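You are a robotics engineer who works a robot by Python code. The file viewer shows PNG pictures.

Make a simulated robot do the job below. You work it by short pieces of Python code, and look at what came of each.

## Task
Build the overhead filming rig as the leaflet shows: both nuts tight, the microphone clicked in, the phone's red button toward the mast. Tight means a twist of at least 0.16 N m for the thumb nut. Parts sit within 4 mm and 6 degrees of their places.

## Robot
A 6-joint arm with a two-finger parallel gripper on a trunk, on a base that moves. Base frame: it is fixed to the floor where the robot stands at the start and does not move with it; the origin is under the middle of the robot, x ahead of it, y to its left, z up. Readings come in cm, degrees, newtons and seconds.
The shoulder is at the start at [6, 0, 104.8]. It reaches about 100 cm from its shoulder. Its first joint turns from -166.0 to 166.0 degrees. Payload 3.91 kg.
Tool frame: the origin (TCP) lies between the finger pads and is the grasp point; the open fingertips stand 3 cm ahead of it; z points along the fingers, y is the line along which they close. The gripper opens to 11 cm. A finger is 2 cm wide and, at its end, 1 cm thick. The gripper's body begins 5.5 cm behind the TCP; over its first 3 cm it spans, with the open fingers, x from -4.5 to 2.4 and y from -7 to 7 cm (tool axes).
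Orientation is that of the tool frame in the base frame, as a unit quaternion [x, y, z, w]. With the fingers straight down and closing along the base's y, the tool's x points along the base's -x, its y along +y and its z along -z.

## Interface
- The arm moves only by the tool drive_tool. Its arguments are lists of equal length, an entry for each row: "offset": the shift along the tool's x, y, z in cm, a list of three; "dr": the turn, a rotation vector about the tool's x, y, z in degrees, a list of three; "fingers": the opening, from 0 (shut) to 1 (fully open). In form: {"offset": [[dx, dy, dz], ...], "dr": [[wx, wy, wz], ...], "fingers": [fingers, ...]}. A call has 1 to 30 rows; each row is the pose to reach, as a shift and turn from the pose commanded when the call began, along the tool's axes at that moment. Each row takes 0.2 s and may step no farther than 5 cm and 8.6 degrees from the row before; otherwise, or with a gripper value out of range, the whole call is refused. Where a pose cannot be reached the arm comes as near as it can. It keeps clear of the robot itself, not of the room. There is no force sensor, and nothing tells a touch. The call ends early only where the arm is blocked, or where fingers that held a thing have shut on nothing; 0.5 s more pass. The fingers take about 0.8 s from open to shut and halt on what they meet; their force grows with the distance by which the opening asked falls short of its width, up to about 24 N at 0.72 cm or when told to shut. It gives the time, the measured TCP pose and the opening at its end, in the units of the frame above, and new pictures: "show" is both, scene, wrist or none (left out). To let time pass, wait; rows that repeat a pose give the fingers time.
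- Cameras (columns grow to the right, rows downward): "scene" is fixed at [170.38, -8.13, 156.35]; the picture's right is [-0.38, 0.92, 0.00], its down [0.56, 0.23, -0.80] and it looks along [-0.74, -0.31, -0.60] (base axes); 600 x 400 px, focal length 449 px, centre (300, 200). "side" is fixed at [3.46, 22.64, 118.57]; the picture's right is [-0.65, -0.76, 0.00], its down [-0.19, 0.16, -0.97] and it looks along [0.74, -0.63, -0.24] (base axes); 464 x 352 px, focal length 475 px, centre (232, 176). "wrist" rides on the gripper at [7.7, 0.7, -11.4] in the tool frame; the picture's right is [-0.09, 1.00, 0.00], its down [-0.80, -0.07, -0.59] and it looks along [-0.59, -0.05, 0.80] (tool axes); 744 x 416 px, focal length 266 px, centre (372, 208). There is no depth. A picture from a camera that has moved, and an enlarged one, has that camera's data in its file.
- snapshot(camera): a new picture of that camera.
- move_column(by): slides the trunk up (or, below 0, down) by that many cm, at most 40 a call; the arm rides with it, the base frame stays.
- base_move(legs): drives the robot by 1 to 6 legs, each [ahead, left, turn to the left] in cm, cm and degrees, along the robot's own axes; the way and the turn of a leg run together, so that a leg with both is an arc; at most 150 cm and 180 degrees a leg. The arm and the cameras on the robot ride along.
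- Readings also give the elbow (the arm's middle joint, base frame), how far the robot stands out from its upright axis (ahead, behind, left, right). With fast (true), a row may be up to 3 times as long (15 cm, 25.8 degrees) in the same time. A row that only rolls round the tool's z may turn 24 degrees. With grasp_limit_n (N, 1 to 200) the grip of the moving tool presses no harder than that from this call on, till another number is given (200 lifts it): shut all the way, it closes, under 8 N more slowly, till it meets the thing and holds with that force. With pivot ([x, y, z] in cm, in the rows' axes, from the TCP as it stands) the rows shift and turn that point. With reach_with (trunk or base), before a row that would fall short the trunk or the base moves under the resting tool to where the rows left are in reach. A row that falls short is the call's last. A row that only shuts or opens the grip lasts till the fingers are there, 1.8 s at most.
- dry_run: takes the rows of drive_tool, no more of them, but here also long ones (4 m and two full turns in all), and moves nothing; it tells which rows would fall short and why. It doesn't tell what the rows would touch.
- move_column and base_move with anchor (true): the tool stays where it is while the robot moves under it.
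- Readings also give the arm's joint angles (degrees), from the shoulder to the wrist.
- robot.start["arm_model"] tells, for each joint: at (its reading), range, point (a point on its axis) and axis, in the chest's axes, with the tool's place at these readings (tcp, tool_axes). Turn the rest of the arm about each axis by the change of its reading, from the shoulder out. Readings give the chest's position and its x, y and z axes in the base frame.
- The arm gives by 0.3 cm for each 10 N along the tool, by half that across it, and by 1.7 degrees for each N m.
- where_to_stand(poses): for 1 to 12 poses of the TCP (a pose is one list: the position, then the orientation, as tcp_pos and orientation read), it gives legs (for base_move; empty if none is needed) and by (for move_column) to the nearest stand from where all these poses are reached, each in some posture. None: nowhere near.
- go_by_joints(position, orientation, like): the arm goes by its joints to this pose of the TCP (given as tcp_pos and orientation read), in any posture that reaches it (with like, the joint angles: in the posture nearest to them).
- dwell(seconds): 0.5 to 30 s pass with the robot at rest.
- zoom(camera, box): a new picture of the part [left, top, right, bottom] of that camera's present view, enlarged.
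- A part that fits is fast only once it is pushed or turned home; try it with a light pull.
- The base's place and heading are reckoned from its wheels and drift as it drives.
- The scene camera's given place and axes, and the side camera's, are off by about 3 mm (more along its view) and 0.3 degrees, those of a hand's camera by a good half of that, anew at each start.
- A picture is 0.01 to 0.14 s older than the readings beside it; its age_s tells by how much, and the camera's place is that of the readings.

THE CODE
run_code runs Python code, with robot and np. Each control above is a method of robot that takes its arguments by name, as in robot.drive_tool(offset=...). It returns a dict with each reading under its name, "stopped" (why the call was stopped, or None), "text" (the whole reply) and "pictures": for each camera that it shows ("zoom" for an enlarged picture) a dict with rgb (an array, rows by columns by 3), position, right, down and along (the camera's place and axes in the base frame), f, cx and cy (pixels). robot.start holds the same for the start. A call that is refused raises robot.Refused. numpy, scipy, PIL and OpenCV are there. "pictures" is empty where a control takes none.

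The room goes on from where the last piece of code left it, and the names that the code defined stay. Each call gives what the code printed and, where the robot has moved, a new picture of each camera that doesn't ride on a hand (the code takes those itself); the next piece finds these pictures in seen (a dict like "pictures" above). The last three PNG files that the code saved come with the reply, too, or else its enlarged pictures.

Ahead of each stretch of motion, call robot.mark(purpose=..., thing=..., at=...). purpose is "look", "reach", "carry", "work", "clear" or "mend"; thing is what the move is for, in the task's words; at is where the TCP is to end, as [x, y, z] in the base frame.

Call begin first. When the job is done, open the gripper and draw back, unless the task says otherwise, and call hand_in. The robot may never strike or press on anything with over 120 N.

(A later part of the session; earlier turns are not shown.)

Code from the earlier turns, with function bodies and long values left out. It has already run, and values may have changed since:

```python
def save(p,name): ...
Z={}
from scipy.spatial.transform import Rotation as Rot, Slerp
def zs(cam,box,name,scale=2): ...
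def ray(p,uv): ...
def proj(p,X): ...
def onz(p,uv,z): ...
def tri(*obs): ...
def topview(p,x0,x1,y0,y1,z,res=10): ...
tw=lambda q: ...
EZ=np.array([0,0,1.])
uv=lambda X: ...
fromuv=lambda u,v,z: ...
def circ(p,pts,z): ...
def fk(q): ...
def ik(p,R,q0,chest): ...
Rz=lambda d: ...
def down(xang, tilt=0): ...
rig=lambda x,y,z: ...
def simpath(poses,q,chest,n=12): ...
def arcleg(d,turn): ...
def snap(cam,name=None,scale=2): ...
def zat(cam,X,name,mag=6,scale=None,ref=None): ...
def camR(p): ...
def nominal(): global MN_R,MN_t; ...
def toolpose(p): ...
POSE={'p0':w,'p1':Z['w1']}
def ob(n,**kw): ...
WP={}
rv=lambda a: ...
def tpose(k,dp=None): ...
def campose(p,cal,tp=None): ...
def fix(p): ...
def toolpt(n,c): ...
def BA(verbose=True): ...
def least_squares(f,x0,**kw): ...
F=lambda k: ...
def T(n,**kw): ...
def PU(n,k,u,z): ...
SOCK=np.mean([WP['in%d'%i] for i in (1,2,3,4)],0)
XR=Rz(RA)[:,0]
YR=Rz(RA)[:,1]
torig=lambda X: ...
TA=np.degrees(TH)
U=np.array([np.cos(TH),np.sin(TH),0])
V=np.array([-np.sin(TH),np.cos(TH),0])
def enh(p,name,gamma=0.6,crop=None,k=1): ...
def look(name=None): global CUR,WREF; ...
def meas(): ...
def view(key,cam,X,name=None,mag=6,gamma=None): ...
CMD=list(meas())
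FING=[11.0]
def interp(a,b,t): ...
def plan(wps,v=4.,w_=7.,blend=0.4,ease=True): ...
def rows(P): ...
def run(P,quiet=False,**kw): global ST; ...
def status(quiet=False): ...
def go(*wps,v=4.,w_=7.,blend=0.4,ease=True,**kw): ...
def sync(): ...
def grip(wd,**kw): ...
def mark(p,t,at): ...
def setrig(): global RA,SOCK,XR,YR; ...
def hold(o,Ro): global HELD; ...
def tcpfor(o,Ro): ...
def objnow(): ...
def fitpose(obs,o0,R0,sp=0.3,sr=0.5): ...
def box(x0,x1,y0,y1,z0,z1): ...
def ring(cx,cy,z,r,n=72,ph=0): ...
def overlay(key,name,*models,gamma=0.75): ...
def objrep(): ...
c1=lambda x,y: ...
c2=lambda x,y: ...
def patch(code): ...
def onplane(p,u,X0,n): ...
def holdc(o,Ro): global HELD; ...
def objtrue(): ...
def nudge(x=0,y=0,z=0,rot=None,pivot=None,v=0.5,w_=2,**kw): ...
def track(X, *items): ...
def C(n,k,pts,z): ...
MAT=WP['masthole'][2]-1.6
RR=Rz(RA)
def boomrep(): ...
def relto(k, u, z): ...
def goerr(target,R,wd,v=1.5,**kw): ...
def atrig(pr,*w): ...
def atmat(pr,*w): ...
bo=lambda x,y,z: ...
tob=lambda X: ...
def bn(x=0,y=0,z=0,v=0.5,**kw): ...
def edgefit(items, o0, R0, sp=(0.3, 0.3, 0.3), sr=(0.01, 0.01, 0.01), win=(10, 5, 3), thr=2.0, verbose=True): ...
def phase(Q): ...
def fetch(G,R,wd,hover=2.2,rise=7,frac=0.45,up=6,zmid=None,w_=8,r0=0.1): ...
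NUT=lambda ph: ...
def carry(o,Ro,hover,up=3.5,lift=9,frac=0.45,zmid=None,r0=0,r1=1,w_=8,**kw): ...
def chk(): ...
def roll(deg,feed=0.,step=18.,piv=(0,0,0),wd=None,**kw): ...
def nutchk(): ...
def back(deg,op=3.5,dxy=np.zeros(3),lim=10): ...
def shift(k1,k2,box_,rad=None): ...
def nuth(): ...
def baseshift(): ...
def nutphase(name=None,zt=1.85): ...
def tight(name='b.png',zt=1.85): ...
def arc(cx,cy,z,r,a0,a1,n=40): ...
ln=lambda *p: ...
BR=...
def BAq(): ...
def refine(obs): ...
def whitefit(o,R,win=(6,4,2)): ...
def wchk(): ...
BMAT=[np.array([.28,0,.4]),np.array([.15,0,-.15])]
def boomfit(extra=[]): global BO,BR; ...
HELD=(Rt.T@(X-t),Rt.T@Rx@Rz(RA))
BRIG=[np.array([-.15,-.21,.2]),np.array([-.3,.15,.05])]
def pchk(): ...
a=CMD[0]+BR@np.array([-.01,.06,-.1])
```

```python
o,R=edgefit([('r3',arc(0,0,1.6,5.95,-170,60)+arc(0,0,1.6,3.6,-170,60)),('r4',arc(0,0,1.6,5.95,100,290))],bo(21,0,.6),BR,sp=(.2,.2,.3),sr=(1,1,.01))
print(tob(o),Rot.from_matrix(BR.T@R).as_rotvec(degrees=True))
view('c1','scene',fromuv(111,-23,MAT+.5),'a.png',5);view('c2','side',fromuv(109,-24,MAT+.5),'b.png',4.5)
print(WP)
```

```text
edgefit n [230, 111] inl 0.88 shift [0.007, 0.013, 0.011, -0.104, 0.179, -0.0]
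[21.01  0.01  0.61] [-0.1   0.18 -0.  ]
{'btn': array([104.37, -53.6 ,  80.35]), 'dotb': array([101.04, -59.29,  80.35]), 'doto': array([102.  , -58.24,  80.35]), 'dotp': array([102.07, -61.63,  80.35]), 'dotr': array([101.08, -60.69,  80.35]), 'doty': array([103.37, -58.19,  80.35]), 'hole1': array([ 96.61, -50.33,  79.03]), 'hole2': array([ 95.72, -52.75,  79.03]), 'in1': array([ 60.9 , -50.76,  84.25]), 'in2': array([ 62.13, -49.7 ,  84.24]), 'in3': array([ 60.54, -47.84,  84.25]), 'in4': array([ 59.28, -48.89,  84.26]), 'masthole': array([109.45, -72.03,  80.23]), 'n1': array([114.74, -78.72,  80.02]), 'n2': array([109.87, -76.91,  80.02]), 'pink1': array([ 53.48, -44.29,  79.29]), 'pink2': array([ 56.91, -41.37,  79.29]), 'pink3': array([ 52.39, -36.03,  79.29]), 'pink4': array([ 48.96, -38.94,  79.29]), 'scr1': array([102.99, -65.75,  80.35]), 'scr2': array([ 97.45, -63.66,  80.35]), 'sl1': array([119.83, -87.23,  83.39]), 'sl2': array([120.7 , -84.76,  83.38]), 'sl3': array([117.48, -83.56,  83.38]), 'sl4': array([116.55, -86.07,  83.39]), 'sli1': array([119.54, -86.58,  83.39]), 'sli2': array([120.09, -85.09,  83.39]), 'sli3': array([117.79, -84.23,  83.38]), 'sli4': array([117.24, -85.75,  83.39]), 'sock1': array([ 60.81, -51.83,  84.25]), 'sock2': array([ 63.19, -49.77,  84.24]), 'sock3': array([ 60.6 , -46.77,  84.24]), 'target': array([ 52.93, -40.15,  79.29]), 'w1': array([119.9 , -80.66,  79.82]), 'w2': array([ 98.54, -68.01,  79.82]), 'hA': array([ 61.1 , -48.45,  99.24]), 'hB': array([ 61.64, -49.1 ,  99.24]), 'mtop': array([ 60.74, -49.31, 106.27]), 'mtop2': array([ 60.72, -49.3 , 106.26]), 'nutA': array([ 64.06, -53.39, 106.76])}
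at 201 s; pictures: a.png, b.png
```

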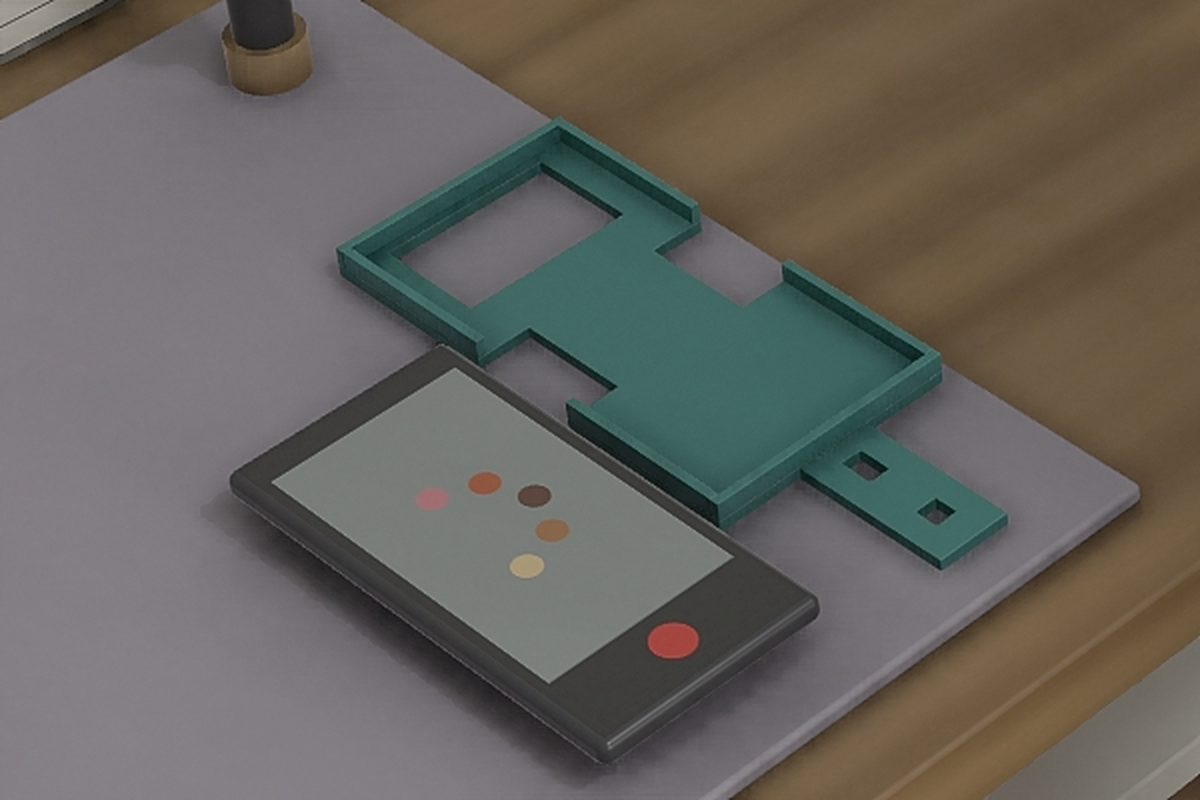

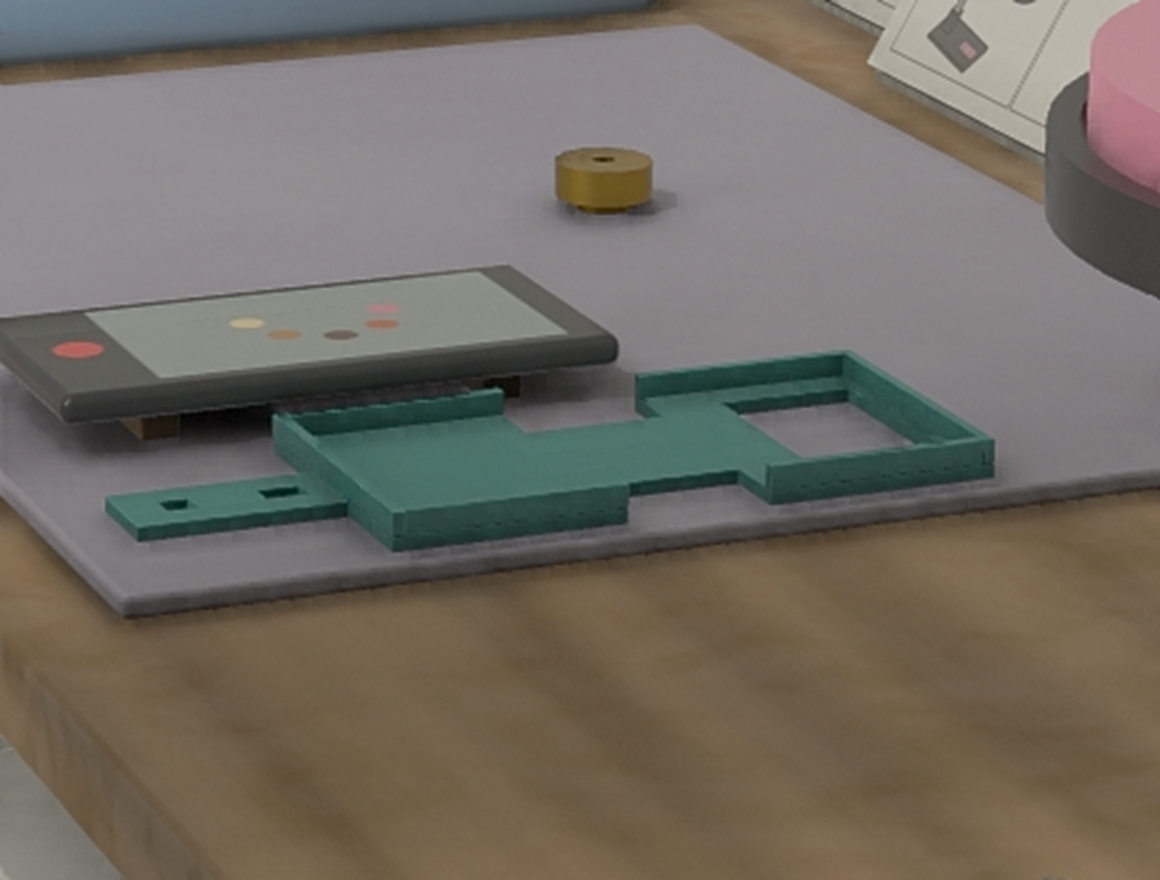

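```python
for n,a,b in [('++far',(337,250),(848,351)),('-far',(559,118),(994,440)),('-near',(941,356),(393,514)),('+near',(720,503),(274,413)),('t-',(1007,515),(137,528)),('t+',(942,559),(106,495)),('h1',(936,511),(175,505)),('h2',(866,465),(280,493)),('notch-far',(699,203),(771,466)),('notch-near',(791,261),(628,486))]:
    T(n,c1=a,c2=b)
for n,u in [('h1a',(918,512)),('h1b',(937,499)),('h1c',(954,511)),('h1d',(936,524)),('h2a',(844,463)),('h2b',(863,451)),('h2c',(888,467)),('h2d',(869,480)),('w1',(399,259)),('w2',(541,163)),('w3',(622,213)),('w4',(471,307)),('n1',(529,328)),('n2',(617,386)),('n3',(655,250)),('n4',(745,306))]: PU(n,'c1',u,MAT+.4)
for n,u in [('i1',(353,251)),('i2',(558,127)),('i3',(924,356)),('i4',(719,492))]: PU(n,'c1',u,MAT+1.0)
```

```text
++far xyz [ 93.56 -69.68  79.56] uv [112.   -32.62  79.56] rig [-36.8  -11.81  79.56] [0. 0.]
-far xyz [ 86.2  -66.94  79.59] uv [104.15 -32.62  79.59] rig [-29.94  -7.98  79.59] [0. 0.]
-near xyz [ 91.57 -52.54  79.56] uv [104.15 -17.25  79.56] rig [-22.44 -21.39  79.56] [0.02 0.02]
+near xyz [ 98.9  -55.25  79.65] uv [111.97 -17.24  79.65] rig [-29.25 -25.22  79.65] [0.02 0.02]
t- xyz [ 95.99 -48.63  78.97] uv [106.93 -12.05  78.97] rig [-22.33 -27.3   78.97] [0.01 0.01]
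t+ xyz [ 98.14 -49.44  79.05] uv [109.23 -12.06  79.05] rig [-24.34 -28.41  79.05] [0.02 0.02]
h1 xyz [ 96.61 -50.31  79.03] uv [108.1  -13.4   79.03] rig [-24.   -26.68  79.03] [0.03 0.03]
h2 xyz [ 95.69 -52.73  79.03] uv [108.08 -16.    79.03] rig [-25.25 -24.41  79.03] [0.03 0.03]
notch-far xyz [ 88.23 -61.44  79.63] uv [104.13 -26.76  79.63] rig [-27.06 -13.09  79.63] [0. 0.]
notch-near xyz [ 89.49 -57.99  79.57] uv [104.11 -23.09  79.57] rig [-25.25 -16.28  79.57] [0.01 0.01]
h1a uv [108.41 -13.76  79.02] rig [-24.45 -26.52  79.02]
h1b uv [107.74 -13.75  79.02] rig [-23.86 -26.2   79.02]
h1c uv [107.77 -13.1   79.02] rig [-23.57 -26.78  79.02]
h1d uv [108.41 -13.1   79.02] rig [-24.13 -27.1   79.02]
h2a uv [108.38 -16.52  79.02] rig [-25.77 -24.1   79.02]
h2b uv [107.73 -16.49  79.02] rig [-25.2  -23.8   79.02]
h2c uv [107.73 -15.57  79.02] rig [-24.74 -24.61  79.02]
h2d uv [108.4  -15.57  79.02] rig [-25.33 -24.94  79.02]
w1 uv [110.75 -31.63  79.02] rig [-35.22 -12.07  79.02]
w2 uv [105.4  -32.01  79.02] rig [-30.73  -9.12  79.02]
w3 uv [105.37 -28.62  79.02] rig [-29.05 -12.07  79.02]
w4 uv [110.76 -28.57  79.02] rig [-33.73 -14.74  79.02]
n1 uv [110.29 -26.74  79.02] rig [-32.42 -16.11  79.02]
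n2 uv [110.28 -23.18  79.02] rig [-30.69 -19.21  79.02]
n3 uv [105.84 -26.72  79.02] rig [-28.53 -13.95  79.02]
n4 uv [105.81 -23.11  79.02] rig [-26.75 -17.09  79.02]
i1 uv [111.79 -32.19  79.62] rig [-36.4  -12.08  79.62]
i2 uv [104.47 -32.28  79.62] rig [-30.05  -8.43  79.62]
i3 uv [104.51 -17.51  79.62] rig [-22.88 -21.35  79.62]
i4 uv [111.69 -17.57  79.62] rig [-29.17 -24.8   79.62]
at 201 s; pictures: none, as the robot has not moved
```

```python
def rect(x0,x1,y0,y1,z): return ln((x0,y0,z),(x1,y0,z),(x1,y1,z),(x0,y1,z),(x0,y0,z))
X0,X1,W=7.83,23.17,3.92
CR_top=ln((13.7,W,1),(X0,W,1),(X0,-W,1),(13.7,-W,1))+ln((17.3,W,1),(X1,W,1),(X1,-W,1),(17.3,-W,1))
CR_in=ln((13.7,W-.3,1),(X0+.3,W-.3,1),(X0+.3,-W+.3,1),(13.7,-W+.3,1))+ln((17.3,W-.3,1),(X1-.3,W-.3,1),(X1-.3,-W+.3,1),(17.3,-W+.3,1))
CR_tongue=ln((X0,1.15,.4),(2.62,1.15,.4),(2.62,-1.15,.4),(X0,-1.15,.4))
CR_holes=rect(3.67,4.33,-.33,.33,.4)+rect(6.13,7.07,-.33,.33,.4)
CR_notch=ln((13.7,W,.4),(13.7,2.22,.4),(17.3,2.22,.4),(17.3,W,.4))+ln((13.7,-W,.4),(13.7,-2.22,.4),(17.3,-2.22,.4),(17.3,-W,.4))
CR_win=ln((22.87,2.7,.4),(19.2,2.7,.4),(19.2,-2.7,.4),(22.87,-2.7,.4))
CRAD=CR_top+CR_in+CR_tongue+CR_holes+CR_notch+CR_win
CRR=np.c_[-V,U,EZ];CRO=fromuv(108.07,-9.42,MAT)
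CRO,CRR=edgefit([('c1',CRAD),('c2',CR_top+CR_tongue)],CRO,CRR,sp=(.2,.2,.02),sr=(.01,.01,1),win=(3,2))
print(uv(CRO),np.degrees(np.arctan2(CRR[1,0],CRR[0,0]))-TA)
overlay('c1','a.png',(CRAD,CRO,CRR));overlay('c2','b.png',(CRAD,CRO,CRR))
print(BRIG,BMAT)
```

```text
edgefit n [790, 302] inl 0.86 shift [-0.004, 0.011, -0.016, -0.002, -0.001, -0.033]
[108.08  -9.42  78.6 ] -90.0328807858267
[array([-0.15, -0.21,  0.2 ]), array([-0.3 ,  0.15,  0.05])] [array([0.28, 0.  , 0.4 ]), array([ 0.15,  0.  , -0.15])]
at 201 s; pictures: a.png, b.png
```

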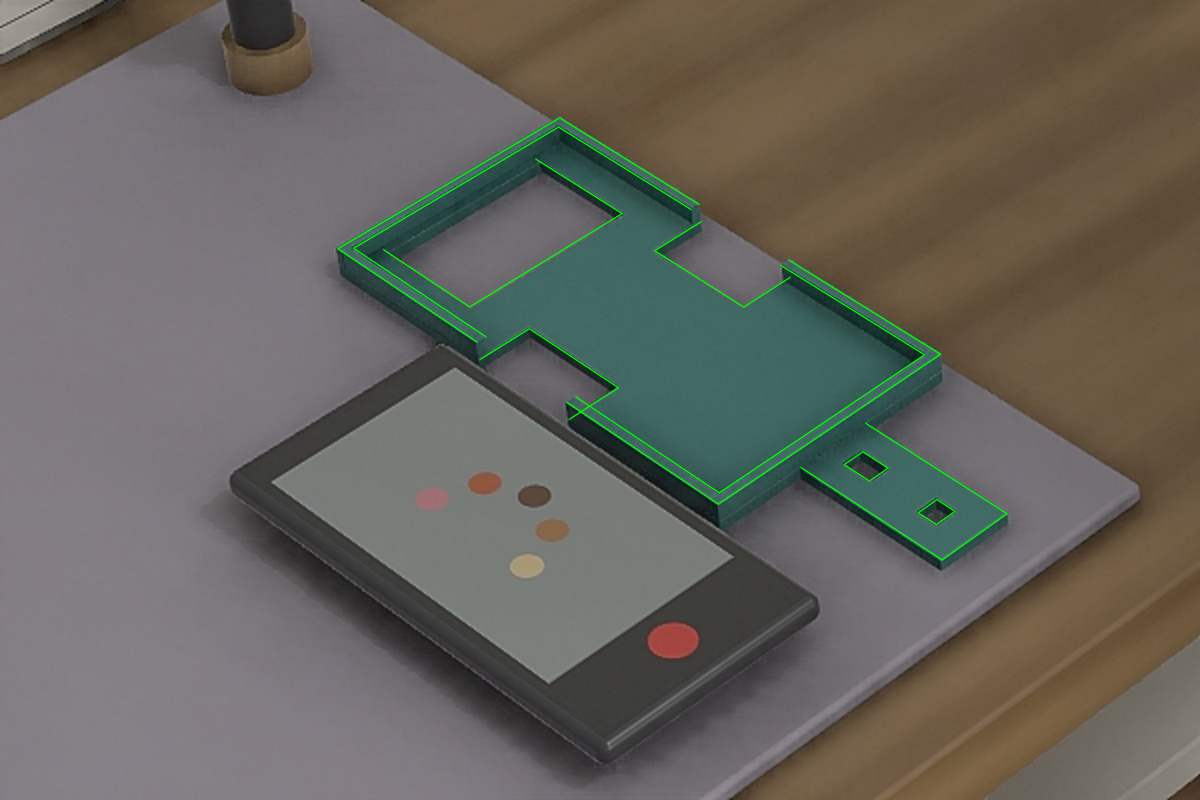

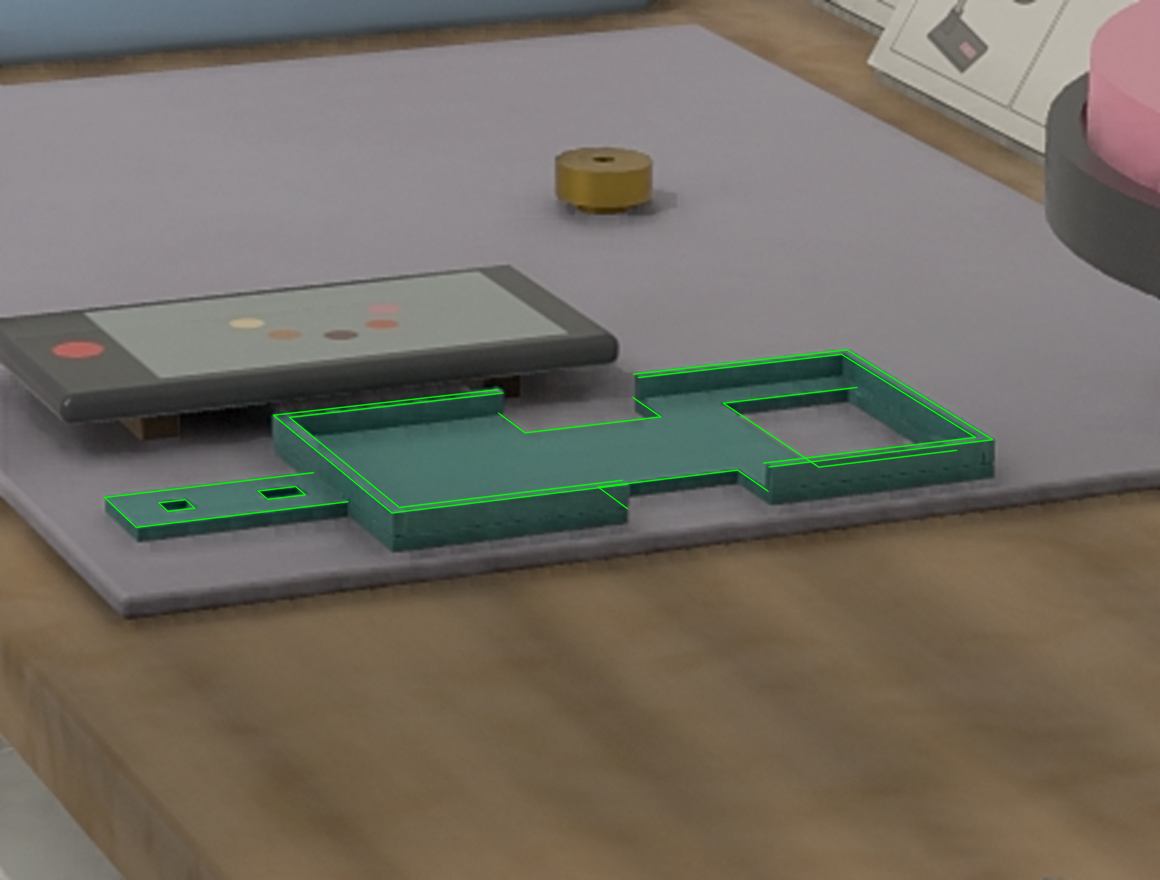

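```python
OBST={'mast':((-1.8,-1.4,80),(1.8,1.4,106.3)),'rear':((-7.8,-2.2,99),(-1.8,2.2,104.7)),'bar':((1.8,-1.2,99),(15,1.2,102)),'stud':((3.7,-.3,101),(7,.3,103.6)),'hoop':((14.5,-6.5,99),(27.6,6.5,101.6))}
_m=torig(fromuv(107.6,-42,0));OBST['mic']=((_m[0]-1.6,_m[1]-1.6,78),(_m[0]+1.6,_m[1]+1.6,87.5))
def toolpts(w):
    P=[(x,s*(w/2+t),z) for x in(-1,1) for s in(-1,1) for t,z in((0,3),(1,3),(0,1.5),(1,1.5),(1.4,0),(0,0),(1.4,-3))]
    P+=[(x,y,-5.5) for x in(-4.5,-1,2.4) for y in np.linspace(-7,7,8)]+[(7.7,0,-9.5),(10,0,-10.5)]
    return np.array(P,float)
def clear(P,obj=None,skip=()):
    out={}
    K=[(CMD[0],CMD[1],FING[0])]+list(P)
    for i in range(1,len(K)):
        for s in(.25,.5,.75,1):
            p,R,w=interp(K[i-1],K[i],s);pts=toolpts(max(w,0))
            if obj is not None: pts=np.vstack([pts,HELD[0]+obj@HELD[1].T])
            Q=(p+pts@R.T-np.r_[SOCK[:2],0])@RR
            for n,(a,b) in OBST.items():
                if n in skip: continue
                d=np.linalg.norm(np.maximum(0,np.maximum(np.array(a)-Q,Q-np.array(b))),axis=1).min()
                if d<out.get(n,(99,))[0]: out[n]=(round(float(d),2),i)
    return out
def fetchP(G,R,wd,hover=2.2,rise=7,frac=0.45,up=6,zmid=None,w_=8,r0=0.1,side=np.zeros(3)):
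    e0=atmat((G+[0,0,hover],R),wd);e1=atmat((G+[0,0,hover+up],R),wd);s=(CMD[0],CMD[1],FING[0]);m=interp(s,e1,frac)
    return plan([(CMD[0]+[0,0,rise],interp(s,e1,r0)[1]),(np.r_[m[0][:2],zmid or CMD[0][2]+rise-2]+side,m[1],m[2]),(e1[0],interp(s,e1,.93)[1],wd),e0],w_=w_)
GC=CRO+CRR@[18.8,0,3.17];RC=down(TA+90)
P=fetchP(GC,RC,9.2,hover=2.4,rise=6,frac=.45,zmid=111,side=-4*YR)
print(len(P),clear(P),robot.dry_run(**rows(P[:30]))['text'])
for p in P: print(torig(p[0]),round(p[2],1))
```

```text
20 {'mast': (1.45, 6), 'rear': (3.09, 7), 'bar': (2.41, 1), 'stud': (3.97, 5), 'hoop': (0.09, 1), 'mic': (7.34, 20)} every row is in reach
[ 17.54   3.14 105.85] 3.6
[ 17.43   3.09 108.88] 3.6
[ 14.68   1.63 110.42] 3.9
[ 11.33  -0.14 110.52] 4.3
[  7.97  -1.91 110.62] 4.7
[  4.62  -3.68 110.73] 5.1
[  1.23  -5.38 110.59] 5.5
[ -2.19  -6.89 109.97] 5.9
[ -5.57  -8.16 108.78] 6.3
[ -8.81  -9.14 107.09] 6.6
[-11.87  -9.87 104.97] 7.0
[-14.81 -10.44 102.63] 7.3
[-17.74 -11.02 100.3 ] 7.7
[-20.68 -11.59  97.96] 8.0
[-23.61 -12.17  95.62] 8.4
[-26.55 -12.74  93.29] 8.7
[-29.47 -13.31  90.93] 9.0
[-30.96 -13.6   87.57] 9.2
[-30.97 -13.6   85.04] 9.2
[-30.97 -13.6   83.77] 9.2
at 201 s; pictures: scene, side
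```

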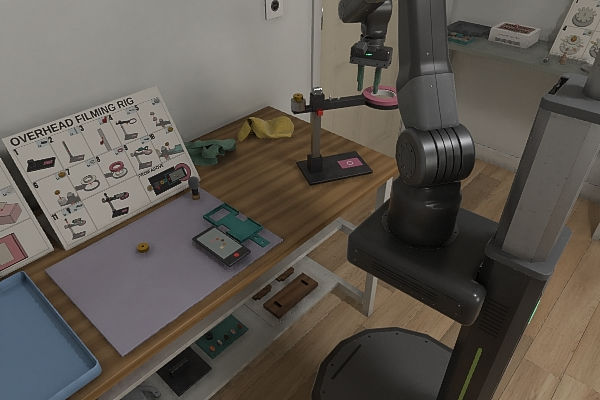

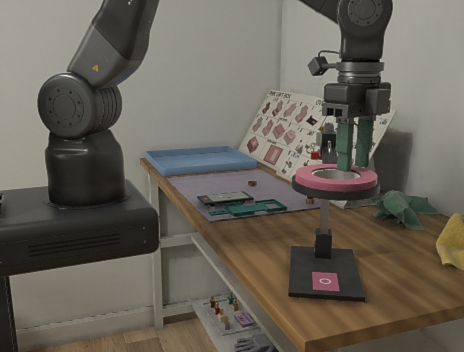

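```python
P=fetchP(GC,RC,9.2,hover=2.4,rise=7,frac=.45,zmid=112,side=-4*YR);print(clear(P))
mark('reach','phone cradle',GC);run(P)
look('c.png');view('c3','scene',fromuv(108,-25,MAT+3),'a.png',4.5);view('c4','side',fromuv(108,-26,MAT+5),'b.png',4.5)
t,R=tpose(CUR);print(CRR.T@(t-CRO),Rot.from_matrix(RC.T@R).as_rotvec(degrees=True))
```

```text
{'mast': (2.44, 6), 'rear': (4.06, 8), 'bar': (2.41, 1), 'stud': (4.97, 5), 'hoop': (0.1, 1), 'mic': (7.34, 20)}
t 205.8 ('uv', array([108.09, -28.06,  84.05])) err [0.3  0.15 0.28] rot [ 0.06 -0.12 -0.13] w 9.27 q [-26.  57.  88.   0.  34.  28.] trunk 109.83 ["joints allow a turn about the tool's z of: [140.0, -200.0]"]
[18.65  0.02  5.45] [-0.12 -0.09 -0.02]
at 206 s; pictures: scene, side, c.png, a.png, b.png
```

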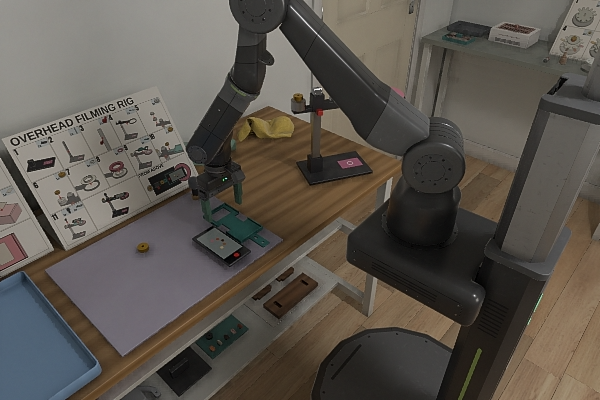

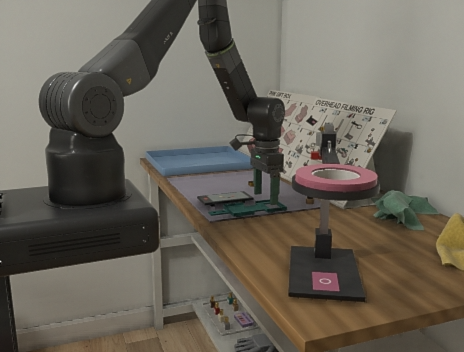

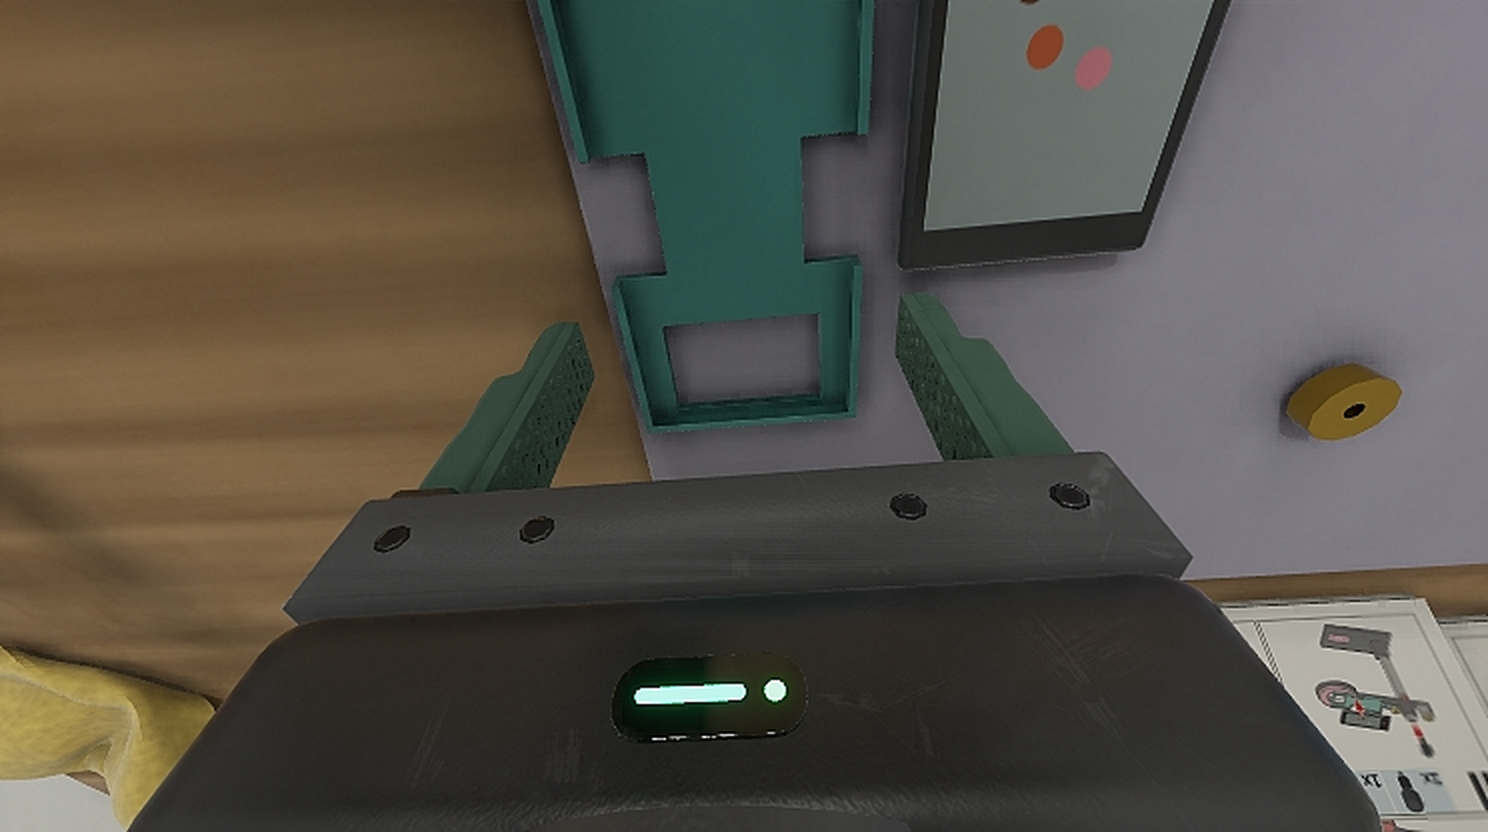

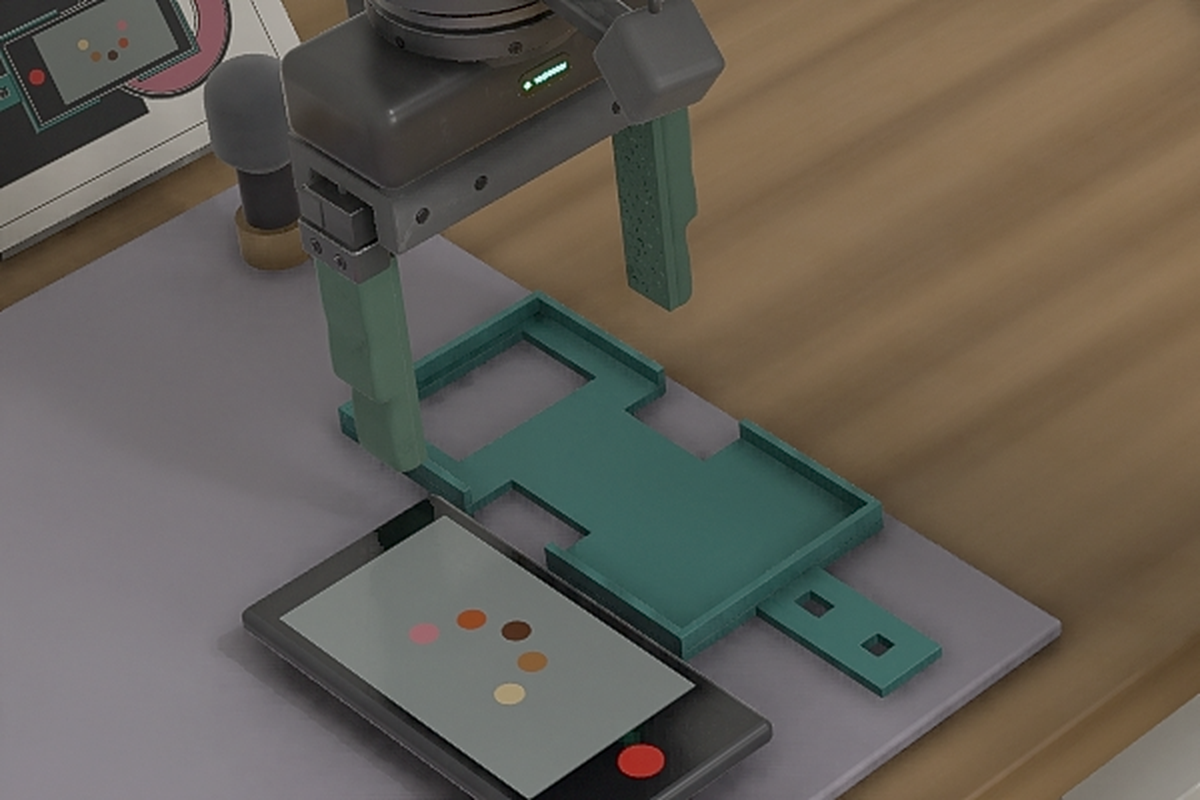

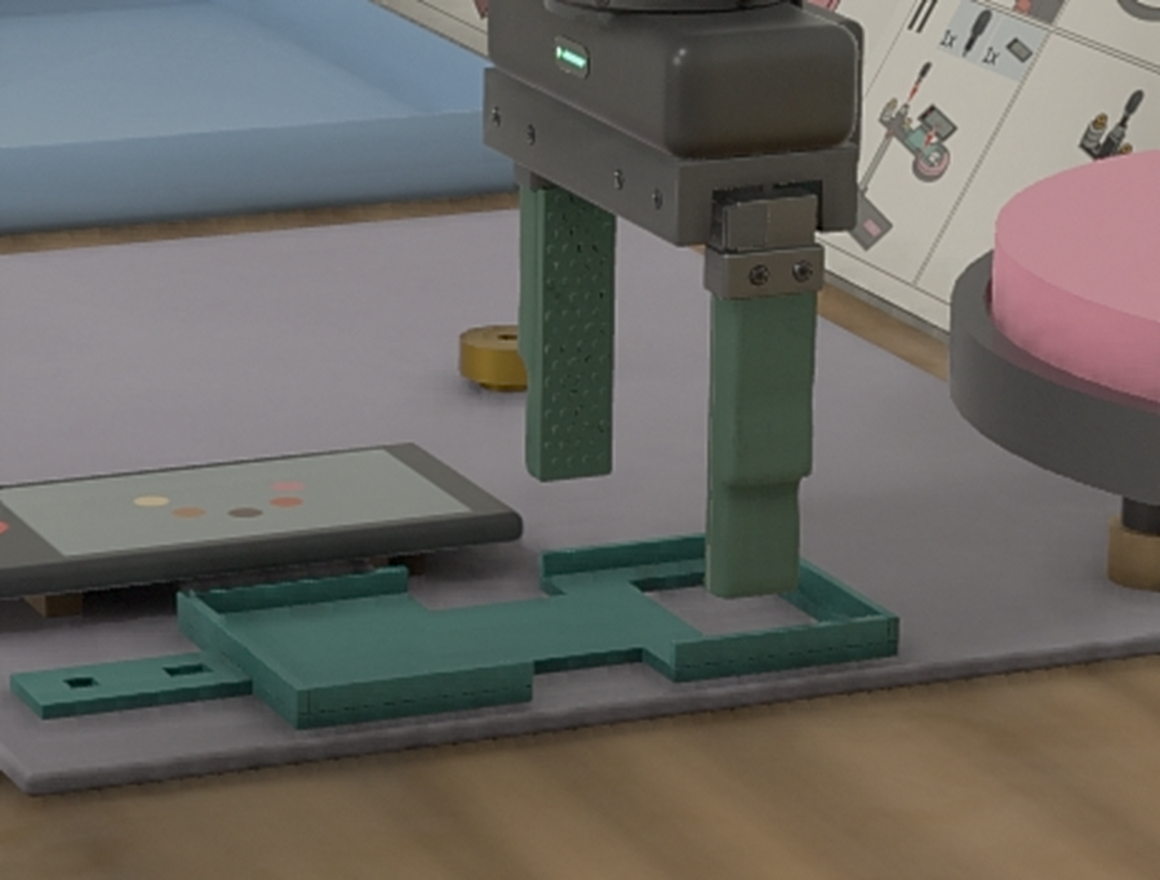

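```python
Z['cw']=POSE[CUR]
a=PU('phone end','cw',(915,268),80.1);PU('phone end','cw',(1130,249),80.1);T('ph corner',c3=(437,497),c4=(412,444))
o,R=edgefit([('cw',CR_top+CR_notch)],CRO,CRR,sp=(.2,.2,.1),sr=(.01,.01,1),win=(3,2))
gap=uv(a)[1]-(uv(GC)[1]+1);print('gap',gap)
assert gap>0.35
goerr(GC,RC,9.0)
look();t,R=tpose(CUR);print(CRR.T@(t-CRO))
grip(0)
look('c.png');view('c5','scene',fromuv(108,-25,MAT+3),'a.png',4.5);view('c6','side',fromuv(108,-26,MAT+5),'b.png',4.5)
t,R=tpose(CUR);print(CRR.T@(t-CRO),Rot.from_matrix(RC.T@R).as_rotvec(degrees=True))
```

```text
phone end uv [113.46 -26.73  80.1 ] rig [-35.19 -17.67  80.1 ]
phone end uv [119.65 -26.72  80.1 ] rig [-40.59 -20.69  80.1 ]
ph corner xyz [ 98.68 -62.88  82.08] uv [114.42 -24.46  82.08] rig [-34.92 -20.12  82.08] [0.15 0.15]
edgefit n [234] inl 0.97 shift [-0.023, -0.007, 0.014, -0.0, -0.0, 0.037]
gap 0.48675487409225227
t 207.0 ('uv', array([108.05, -28.19,  81.68])) err [0.28 0.18 0.19] rot [ 0.03 -0.1  -0.16] w 8.97 q [-26.  60.  88.   0.  32.  28.] trunk 109.83 ["joints allow a turn about the tool's z of: [140.0, -200.0]"]
[18.77 -0.03  3.08]
t 208.7 ('uv', array([108.07, -28.19,  81.73])) err [0.3  0.18 0.23] rot [ 0.11 -0.19 -0.17] w 7.86 q [-26.  60.  87.   0.  32.  28.] trunk 109.83 ["joints allow a turn about the tool's z of: [140.0, -200.0]"]
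[18.77 -0.    3.13] [-0.07  0.05  0.03]
at 209 s; pictures: scene, side, c.png, a.png, b.png
```

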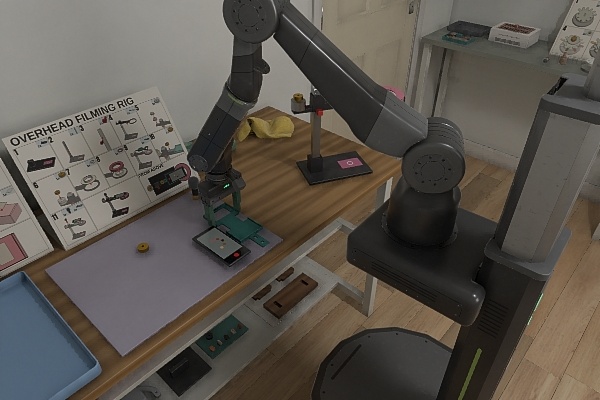

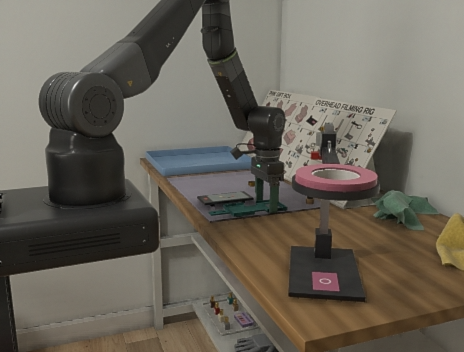

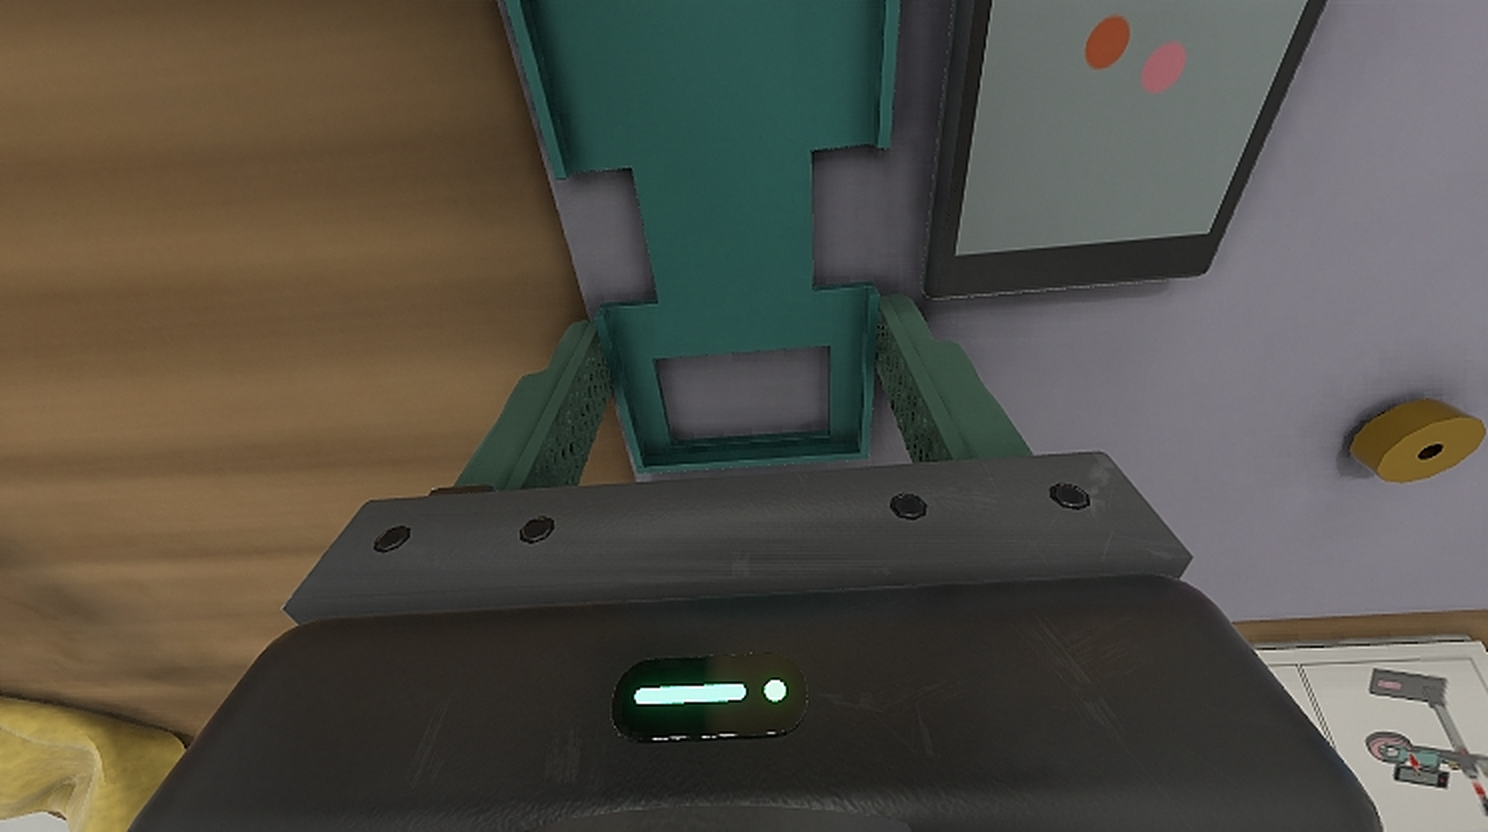

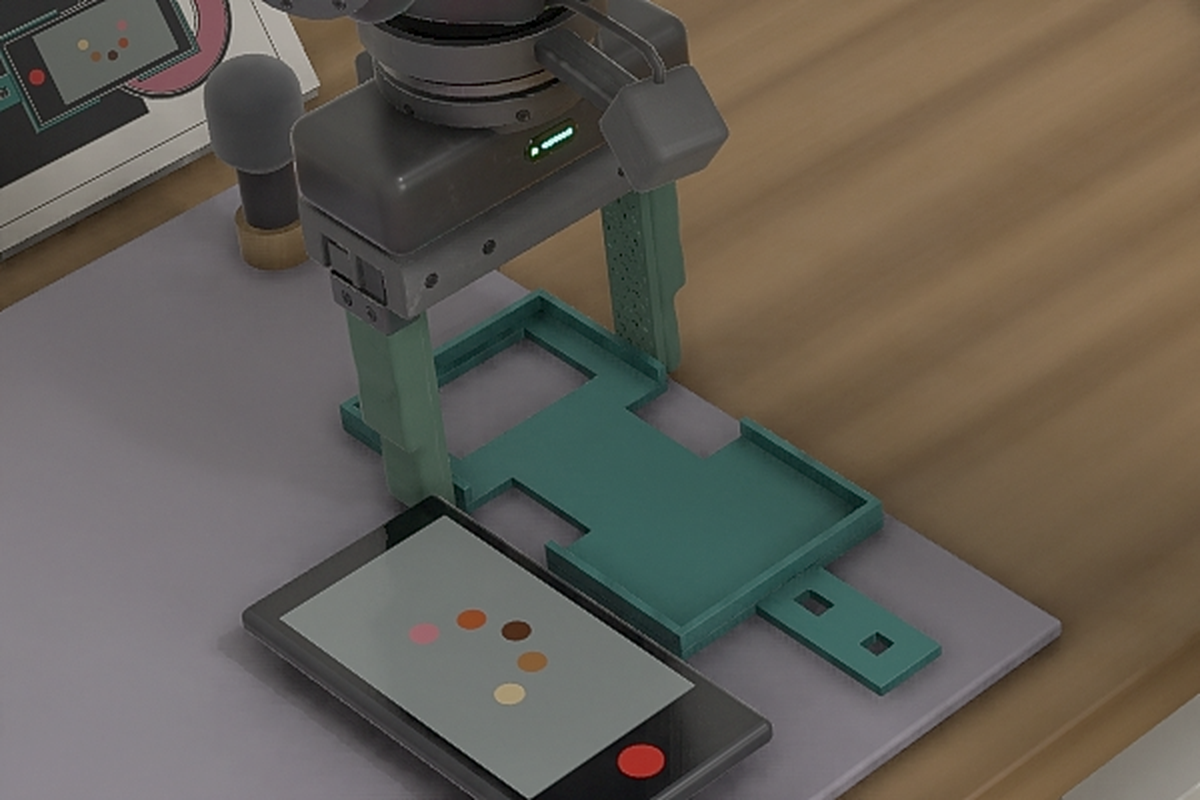

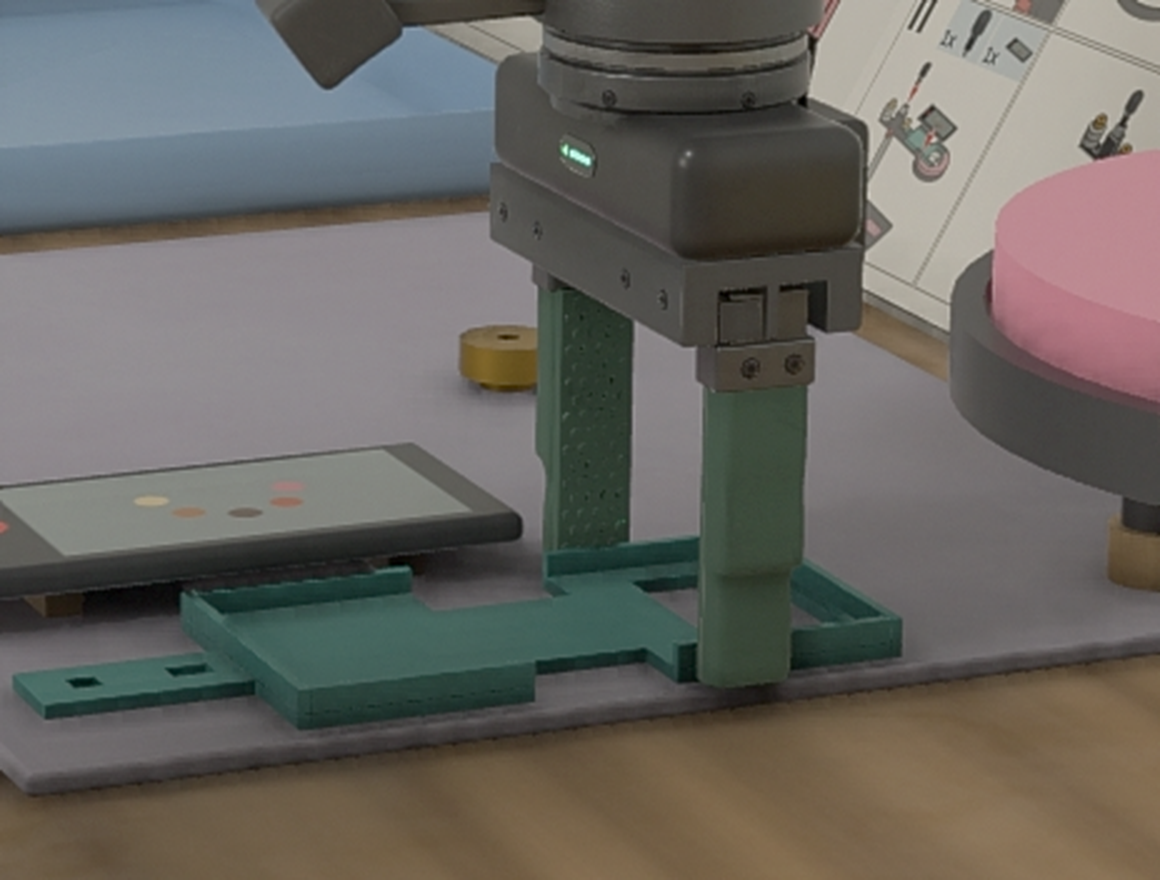

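```python
Z['cw']=POSE[CUR]
o,Ro=edgefit([('c5',CR_top+CR_tongue+CR_holes+CR_notch),('c6',CR_top+CR_tongue),('cw',CR_top+CR_notch)],CRO,CRR,sp=(.2,.2,.05),sr=(.1,.1,1),win=(4,2))
t,Rt=tpose(CUR);HELD=(Rt.T@(o-t),Rt.T@Ro);print(HELD[0],Rot.from_matrix(HELD[1]@np.diag([-1,1,-1.])).as_rotvec(degrees=True))
CRP=np.array([(x,y,z) for x in np.linspace(X0,X1,9) for y in(-W,-2,0,2,W) for z in(0,1)]+[(x,y,0) for x in(2.6,4,5.5,7) for y in(-1.15,0,1.15)])
def carryP(o,Ro,hover,up=3.5,lift=9,frac=0.45,zmid=None,r0=0,r1=1,w_=8,side=np.zeros(3),upv=None,**kw):
    e0=atrig(tcpfor(o+hover*Ro[:,2],Ro));e1=atrig(tcpfor(o+(hover+up)*Ro[:,2]+(0 if upv is None else upv),Ro),0);s=(CMD[0],CMD[1],0)
    m=interp(s,e1,frac)
    return plan([(CMD[0]+[0,0,lift],interp(s,e1,r0)[1]),(np.r_[m[0][:2],zmid or e1[0][2]]+side,m[1]),(e1[0],interp(s,e1,r1)[1]),e0],w_=w_,**kw)
P=carryP(bo(0.1,0,2.2),BR,2.9,up=3,lift=9,frac=.42,zmid=110,side=-5*YR,upv=1.0*XR-1*YR)
print(len(P),clear(P,CRP),robot.dry_run(**rows(P[:30]))['text'])
for p in P: print(torig(p[0]),torig(p[0]+p[1]@(HELD[0]+HELD[1]@[2.6,0,0])),clear([p],CRP)['mast'] if False else '')
print(clear(P[:-3],CRP))
```

```text
edgefit n [362, 290, 170] inl 0.73 shift [0.038, -0.023, 0.002, 0.003, 0.005, 0.012]
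[18.73 -0.03  3.14] [ 0.06 -0.05 -0.01]
21 {'mast': (1.19, 21), 'rear': (2.68, 13), 'bar': (2.35, 21), 'stud': (0.88, 21), 'hoop': (2.58, 21), 'mic': (6.96, 1)} every row is in reach
[-31.02 -13.46  83.04] [-23.09 -27.5   79.88] 
[-31.02 -13.46  86.11] [-23.09 -27.5   82.96] 
[-30.47 -13.45  89.89] [-22.86 -27.67  86.74] 
[-28.26 -13.42  93.  ] [-21.96 -28.26  89.84] 
[-25.41 -13.37  95.58] [-20.87 -28.85  92.43] 
[-22.56 -13.33  98.17] [-19.84 -29.23  95.02] 
[-19.71 -13.29 100.75] [-18.85 -29.39  97.62] 
[-16.82 -13.2  103.29] [-17.86 -29.3  100.16] 
[-13.76 -12.95 105.59] [-16.8  -28.8  102.49] 
[-10.48 -12.4  107.45] [-15.6  -27.7  104.36] 
[ -7.17 -11.62 108.82] [-14.31 -26.1  105.75] 
[ -3.87 -10.61 109.68] [-12.89 -24.01 106.63] 
[ -0.57  -9.39 110.07] [-11.3  -21.47 107.05] 
[  2.73  -8.04 110.16] [ -9.52 -18.57 107.17] 
[  6.03  -6.67 110.21] [ -7.53 -15.47 107.24] 
[  9.33  -5.3  110.25] [ -5.28 -12.2  107.3 ] 
[ 12.64  -3.93 110.3 ] [ -2.78  -8.81 107.37] 
[ 15.94  -2.55 110.34] [  0.    -5.33 107.44] 
[ 19.23  -1.18 110.38] [  3.07  -1.8  107.5 ] 
[ 19.57  -0.16 108.55] [  3.39  -0.13 105.68] 
[ 19.17   0.23 107.4 ] [  2.99   0.25 104.53] 
{'mast': (1.49, 14), 'rear': (2.68, 13), 'bar': (5.06, 15), 'stud': (3.58, 15), 'hoop': (5.47, 17), 'mic': (6.96, 1)}
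at 209 s; pictures: scene, side
```

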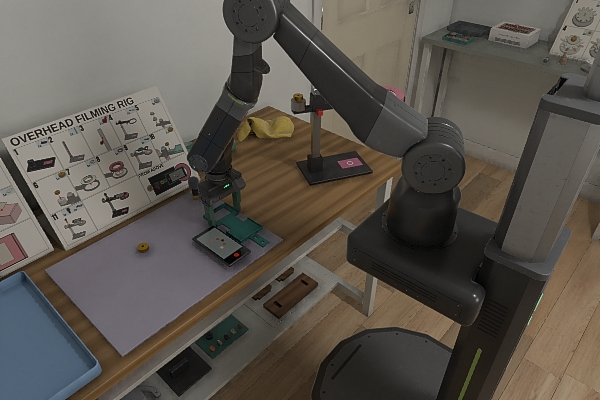

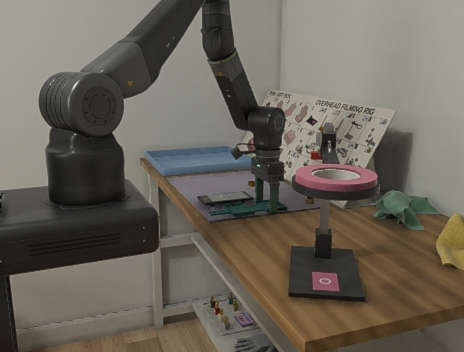

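```python
P=carryP(bo(0.1,0,2.2),BR,2.8,up=3.2,lift=9,frac=.42,zmid=110.5,side=-7.5*YR,upv=1.0*XR-1*YR)
print(clear(P[:-3],CRP));assert 'every row' in robot.dry_run(**rows(P[:30]))['text']
mark('carry','phone cradle',tcpfor(bo(0,0,2.2),BR)[0]);run(P)
def cchk(show=True):
    look('c.png');Z['cw']=POSE[CUR];view('t1','scene',rig(8.5,0,103),'a.png');view('t2','side',rig(12,0,103),'b.png',mag=6)
    view('r3','side',rig(21,0,101),None,4.5);view('k4','side',rig(4,0,101))
    o,R=objtrue();print('arm ',tob(o+R@[4,0,0]),Rot.from_matrix(BR.T@R).as_rotvec(degrees=True))
    return o,R
o,R=cchk()
```

```text
{'mast': (1.92, 18), 'rear': (4.05, 18), 'bar': (5.35, 17), 'stud': (3.93, 18), 'hoop': (5.69, 18), 'mic': (6.96, 1)}
t 213.9 ('rig', array([ 19.07,  -0.11, 107.39])) err [-0.1  -0.34  0.08] rot [-0.3  -0.1   0.09] w 7.86 q [38. 31. 87.  1. 62. 83.] trunk 109.77 ["joints allow a turn about the tool's z of: [90.0, -250.0]"]
arm  [ 4.17 -0.14  4.82] [ 0.   -0.24  0.04]
at 214 s; pictures: scene, side, c.png, a.png, b.png
```

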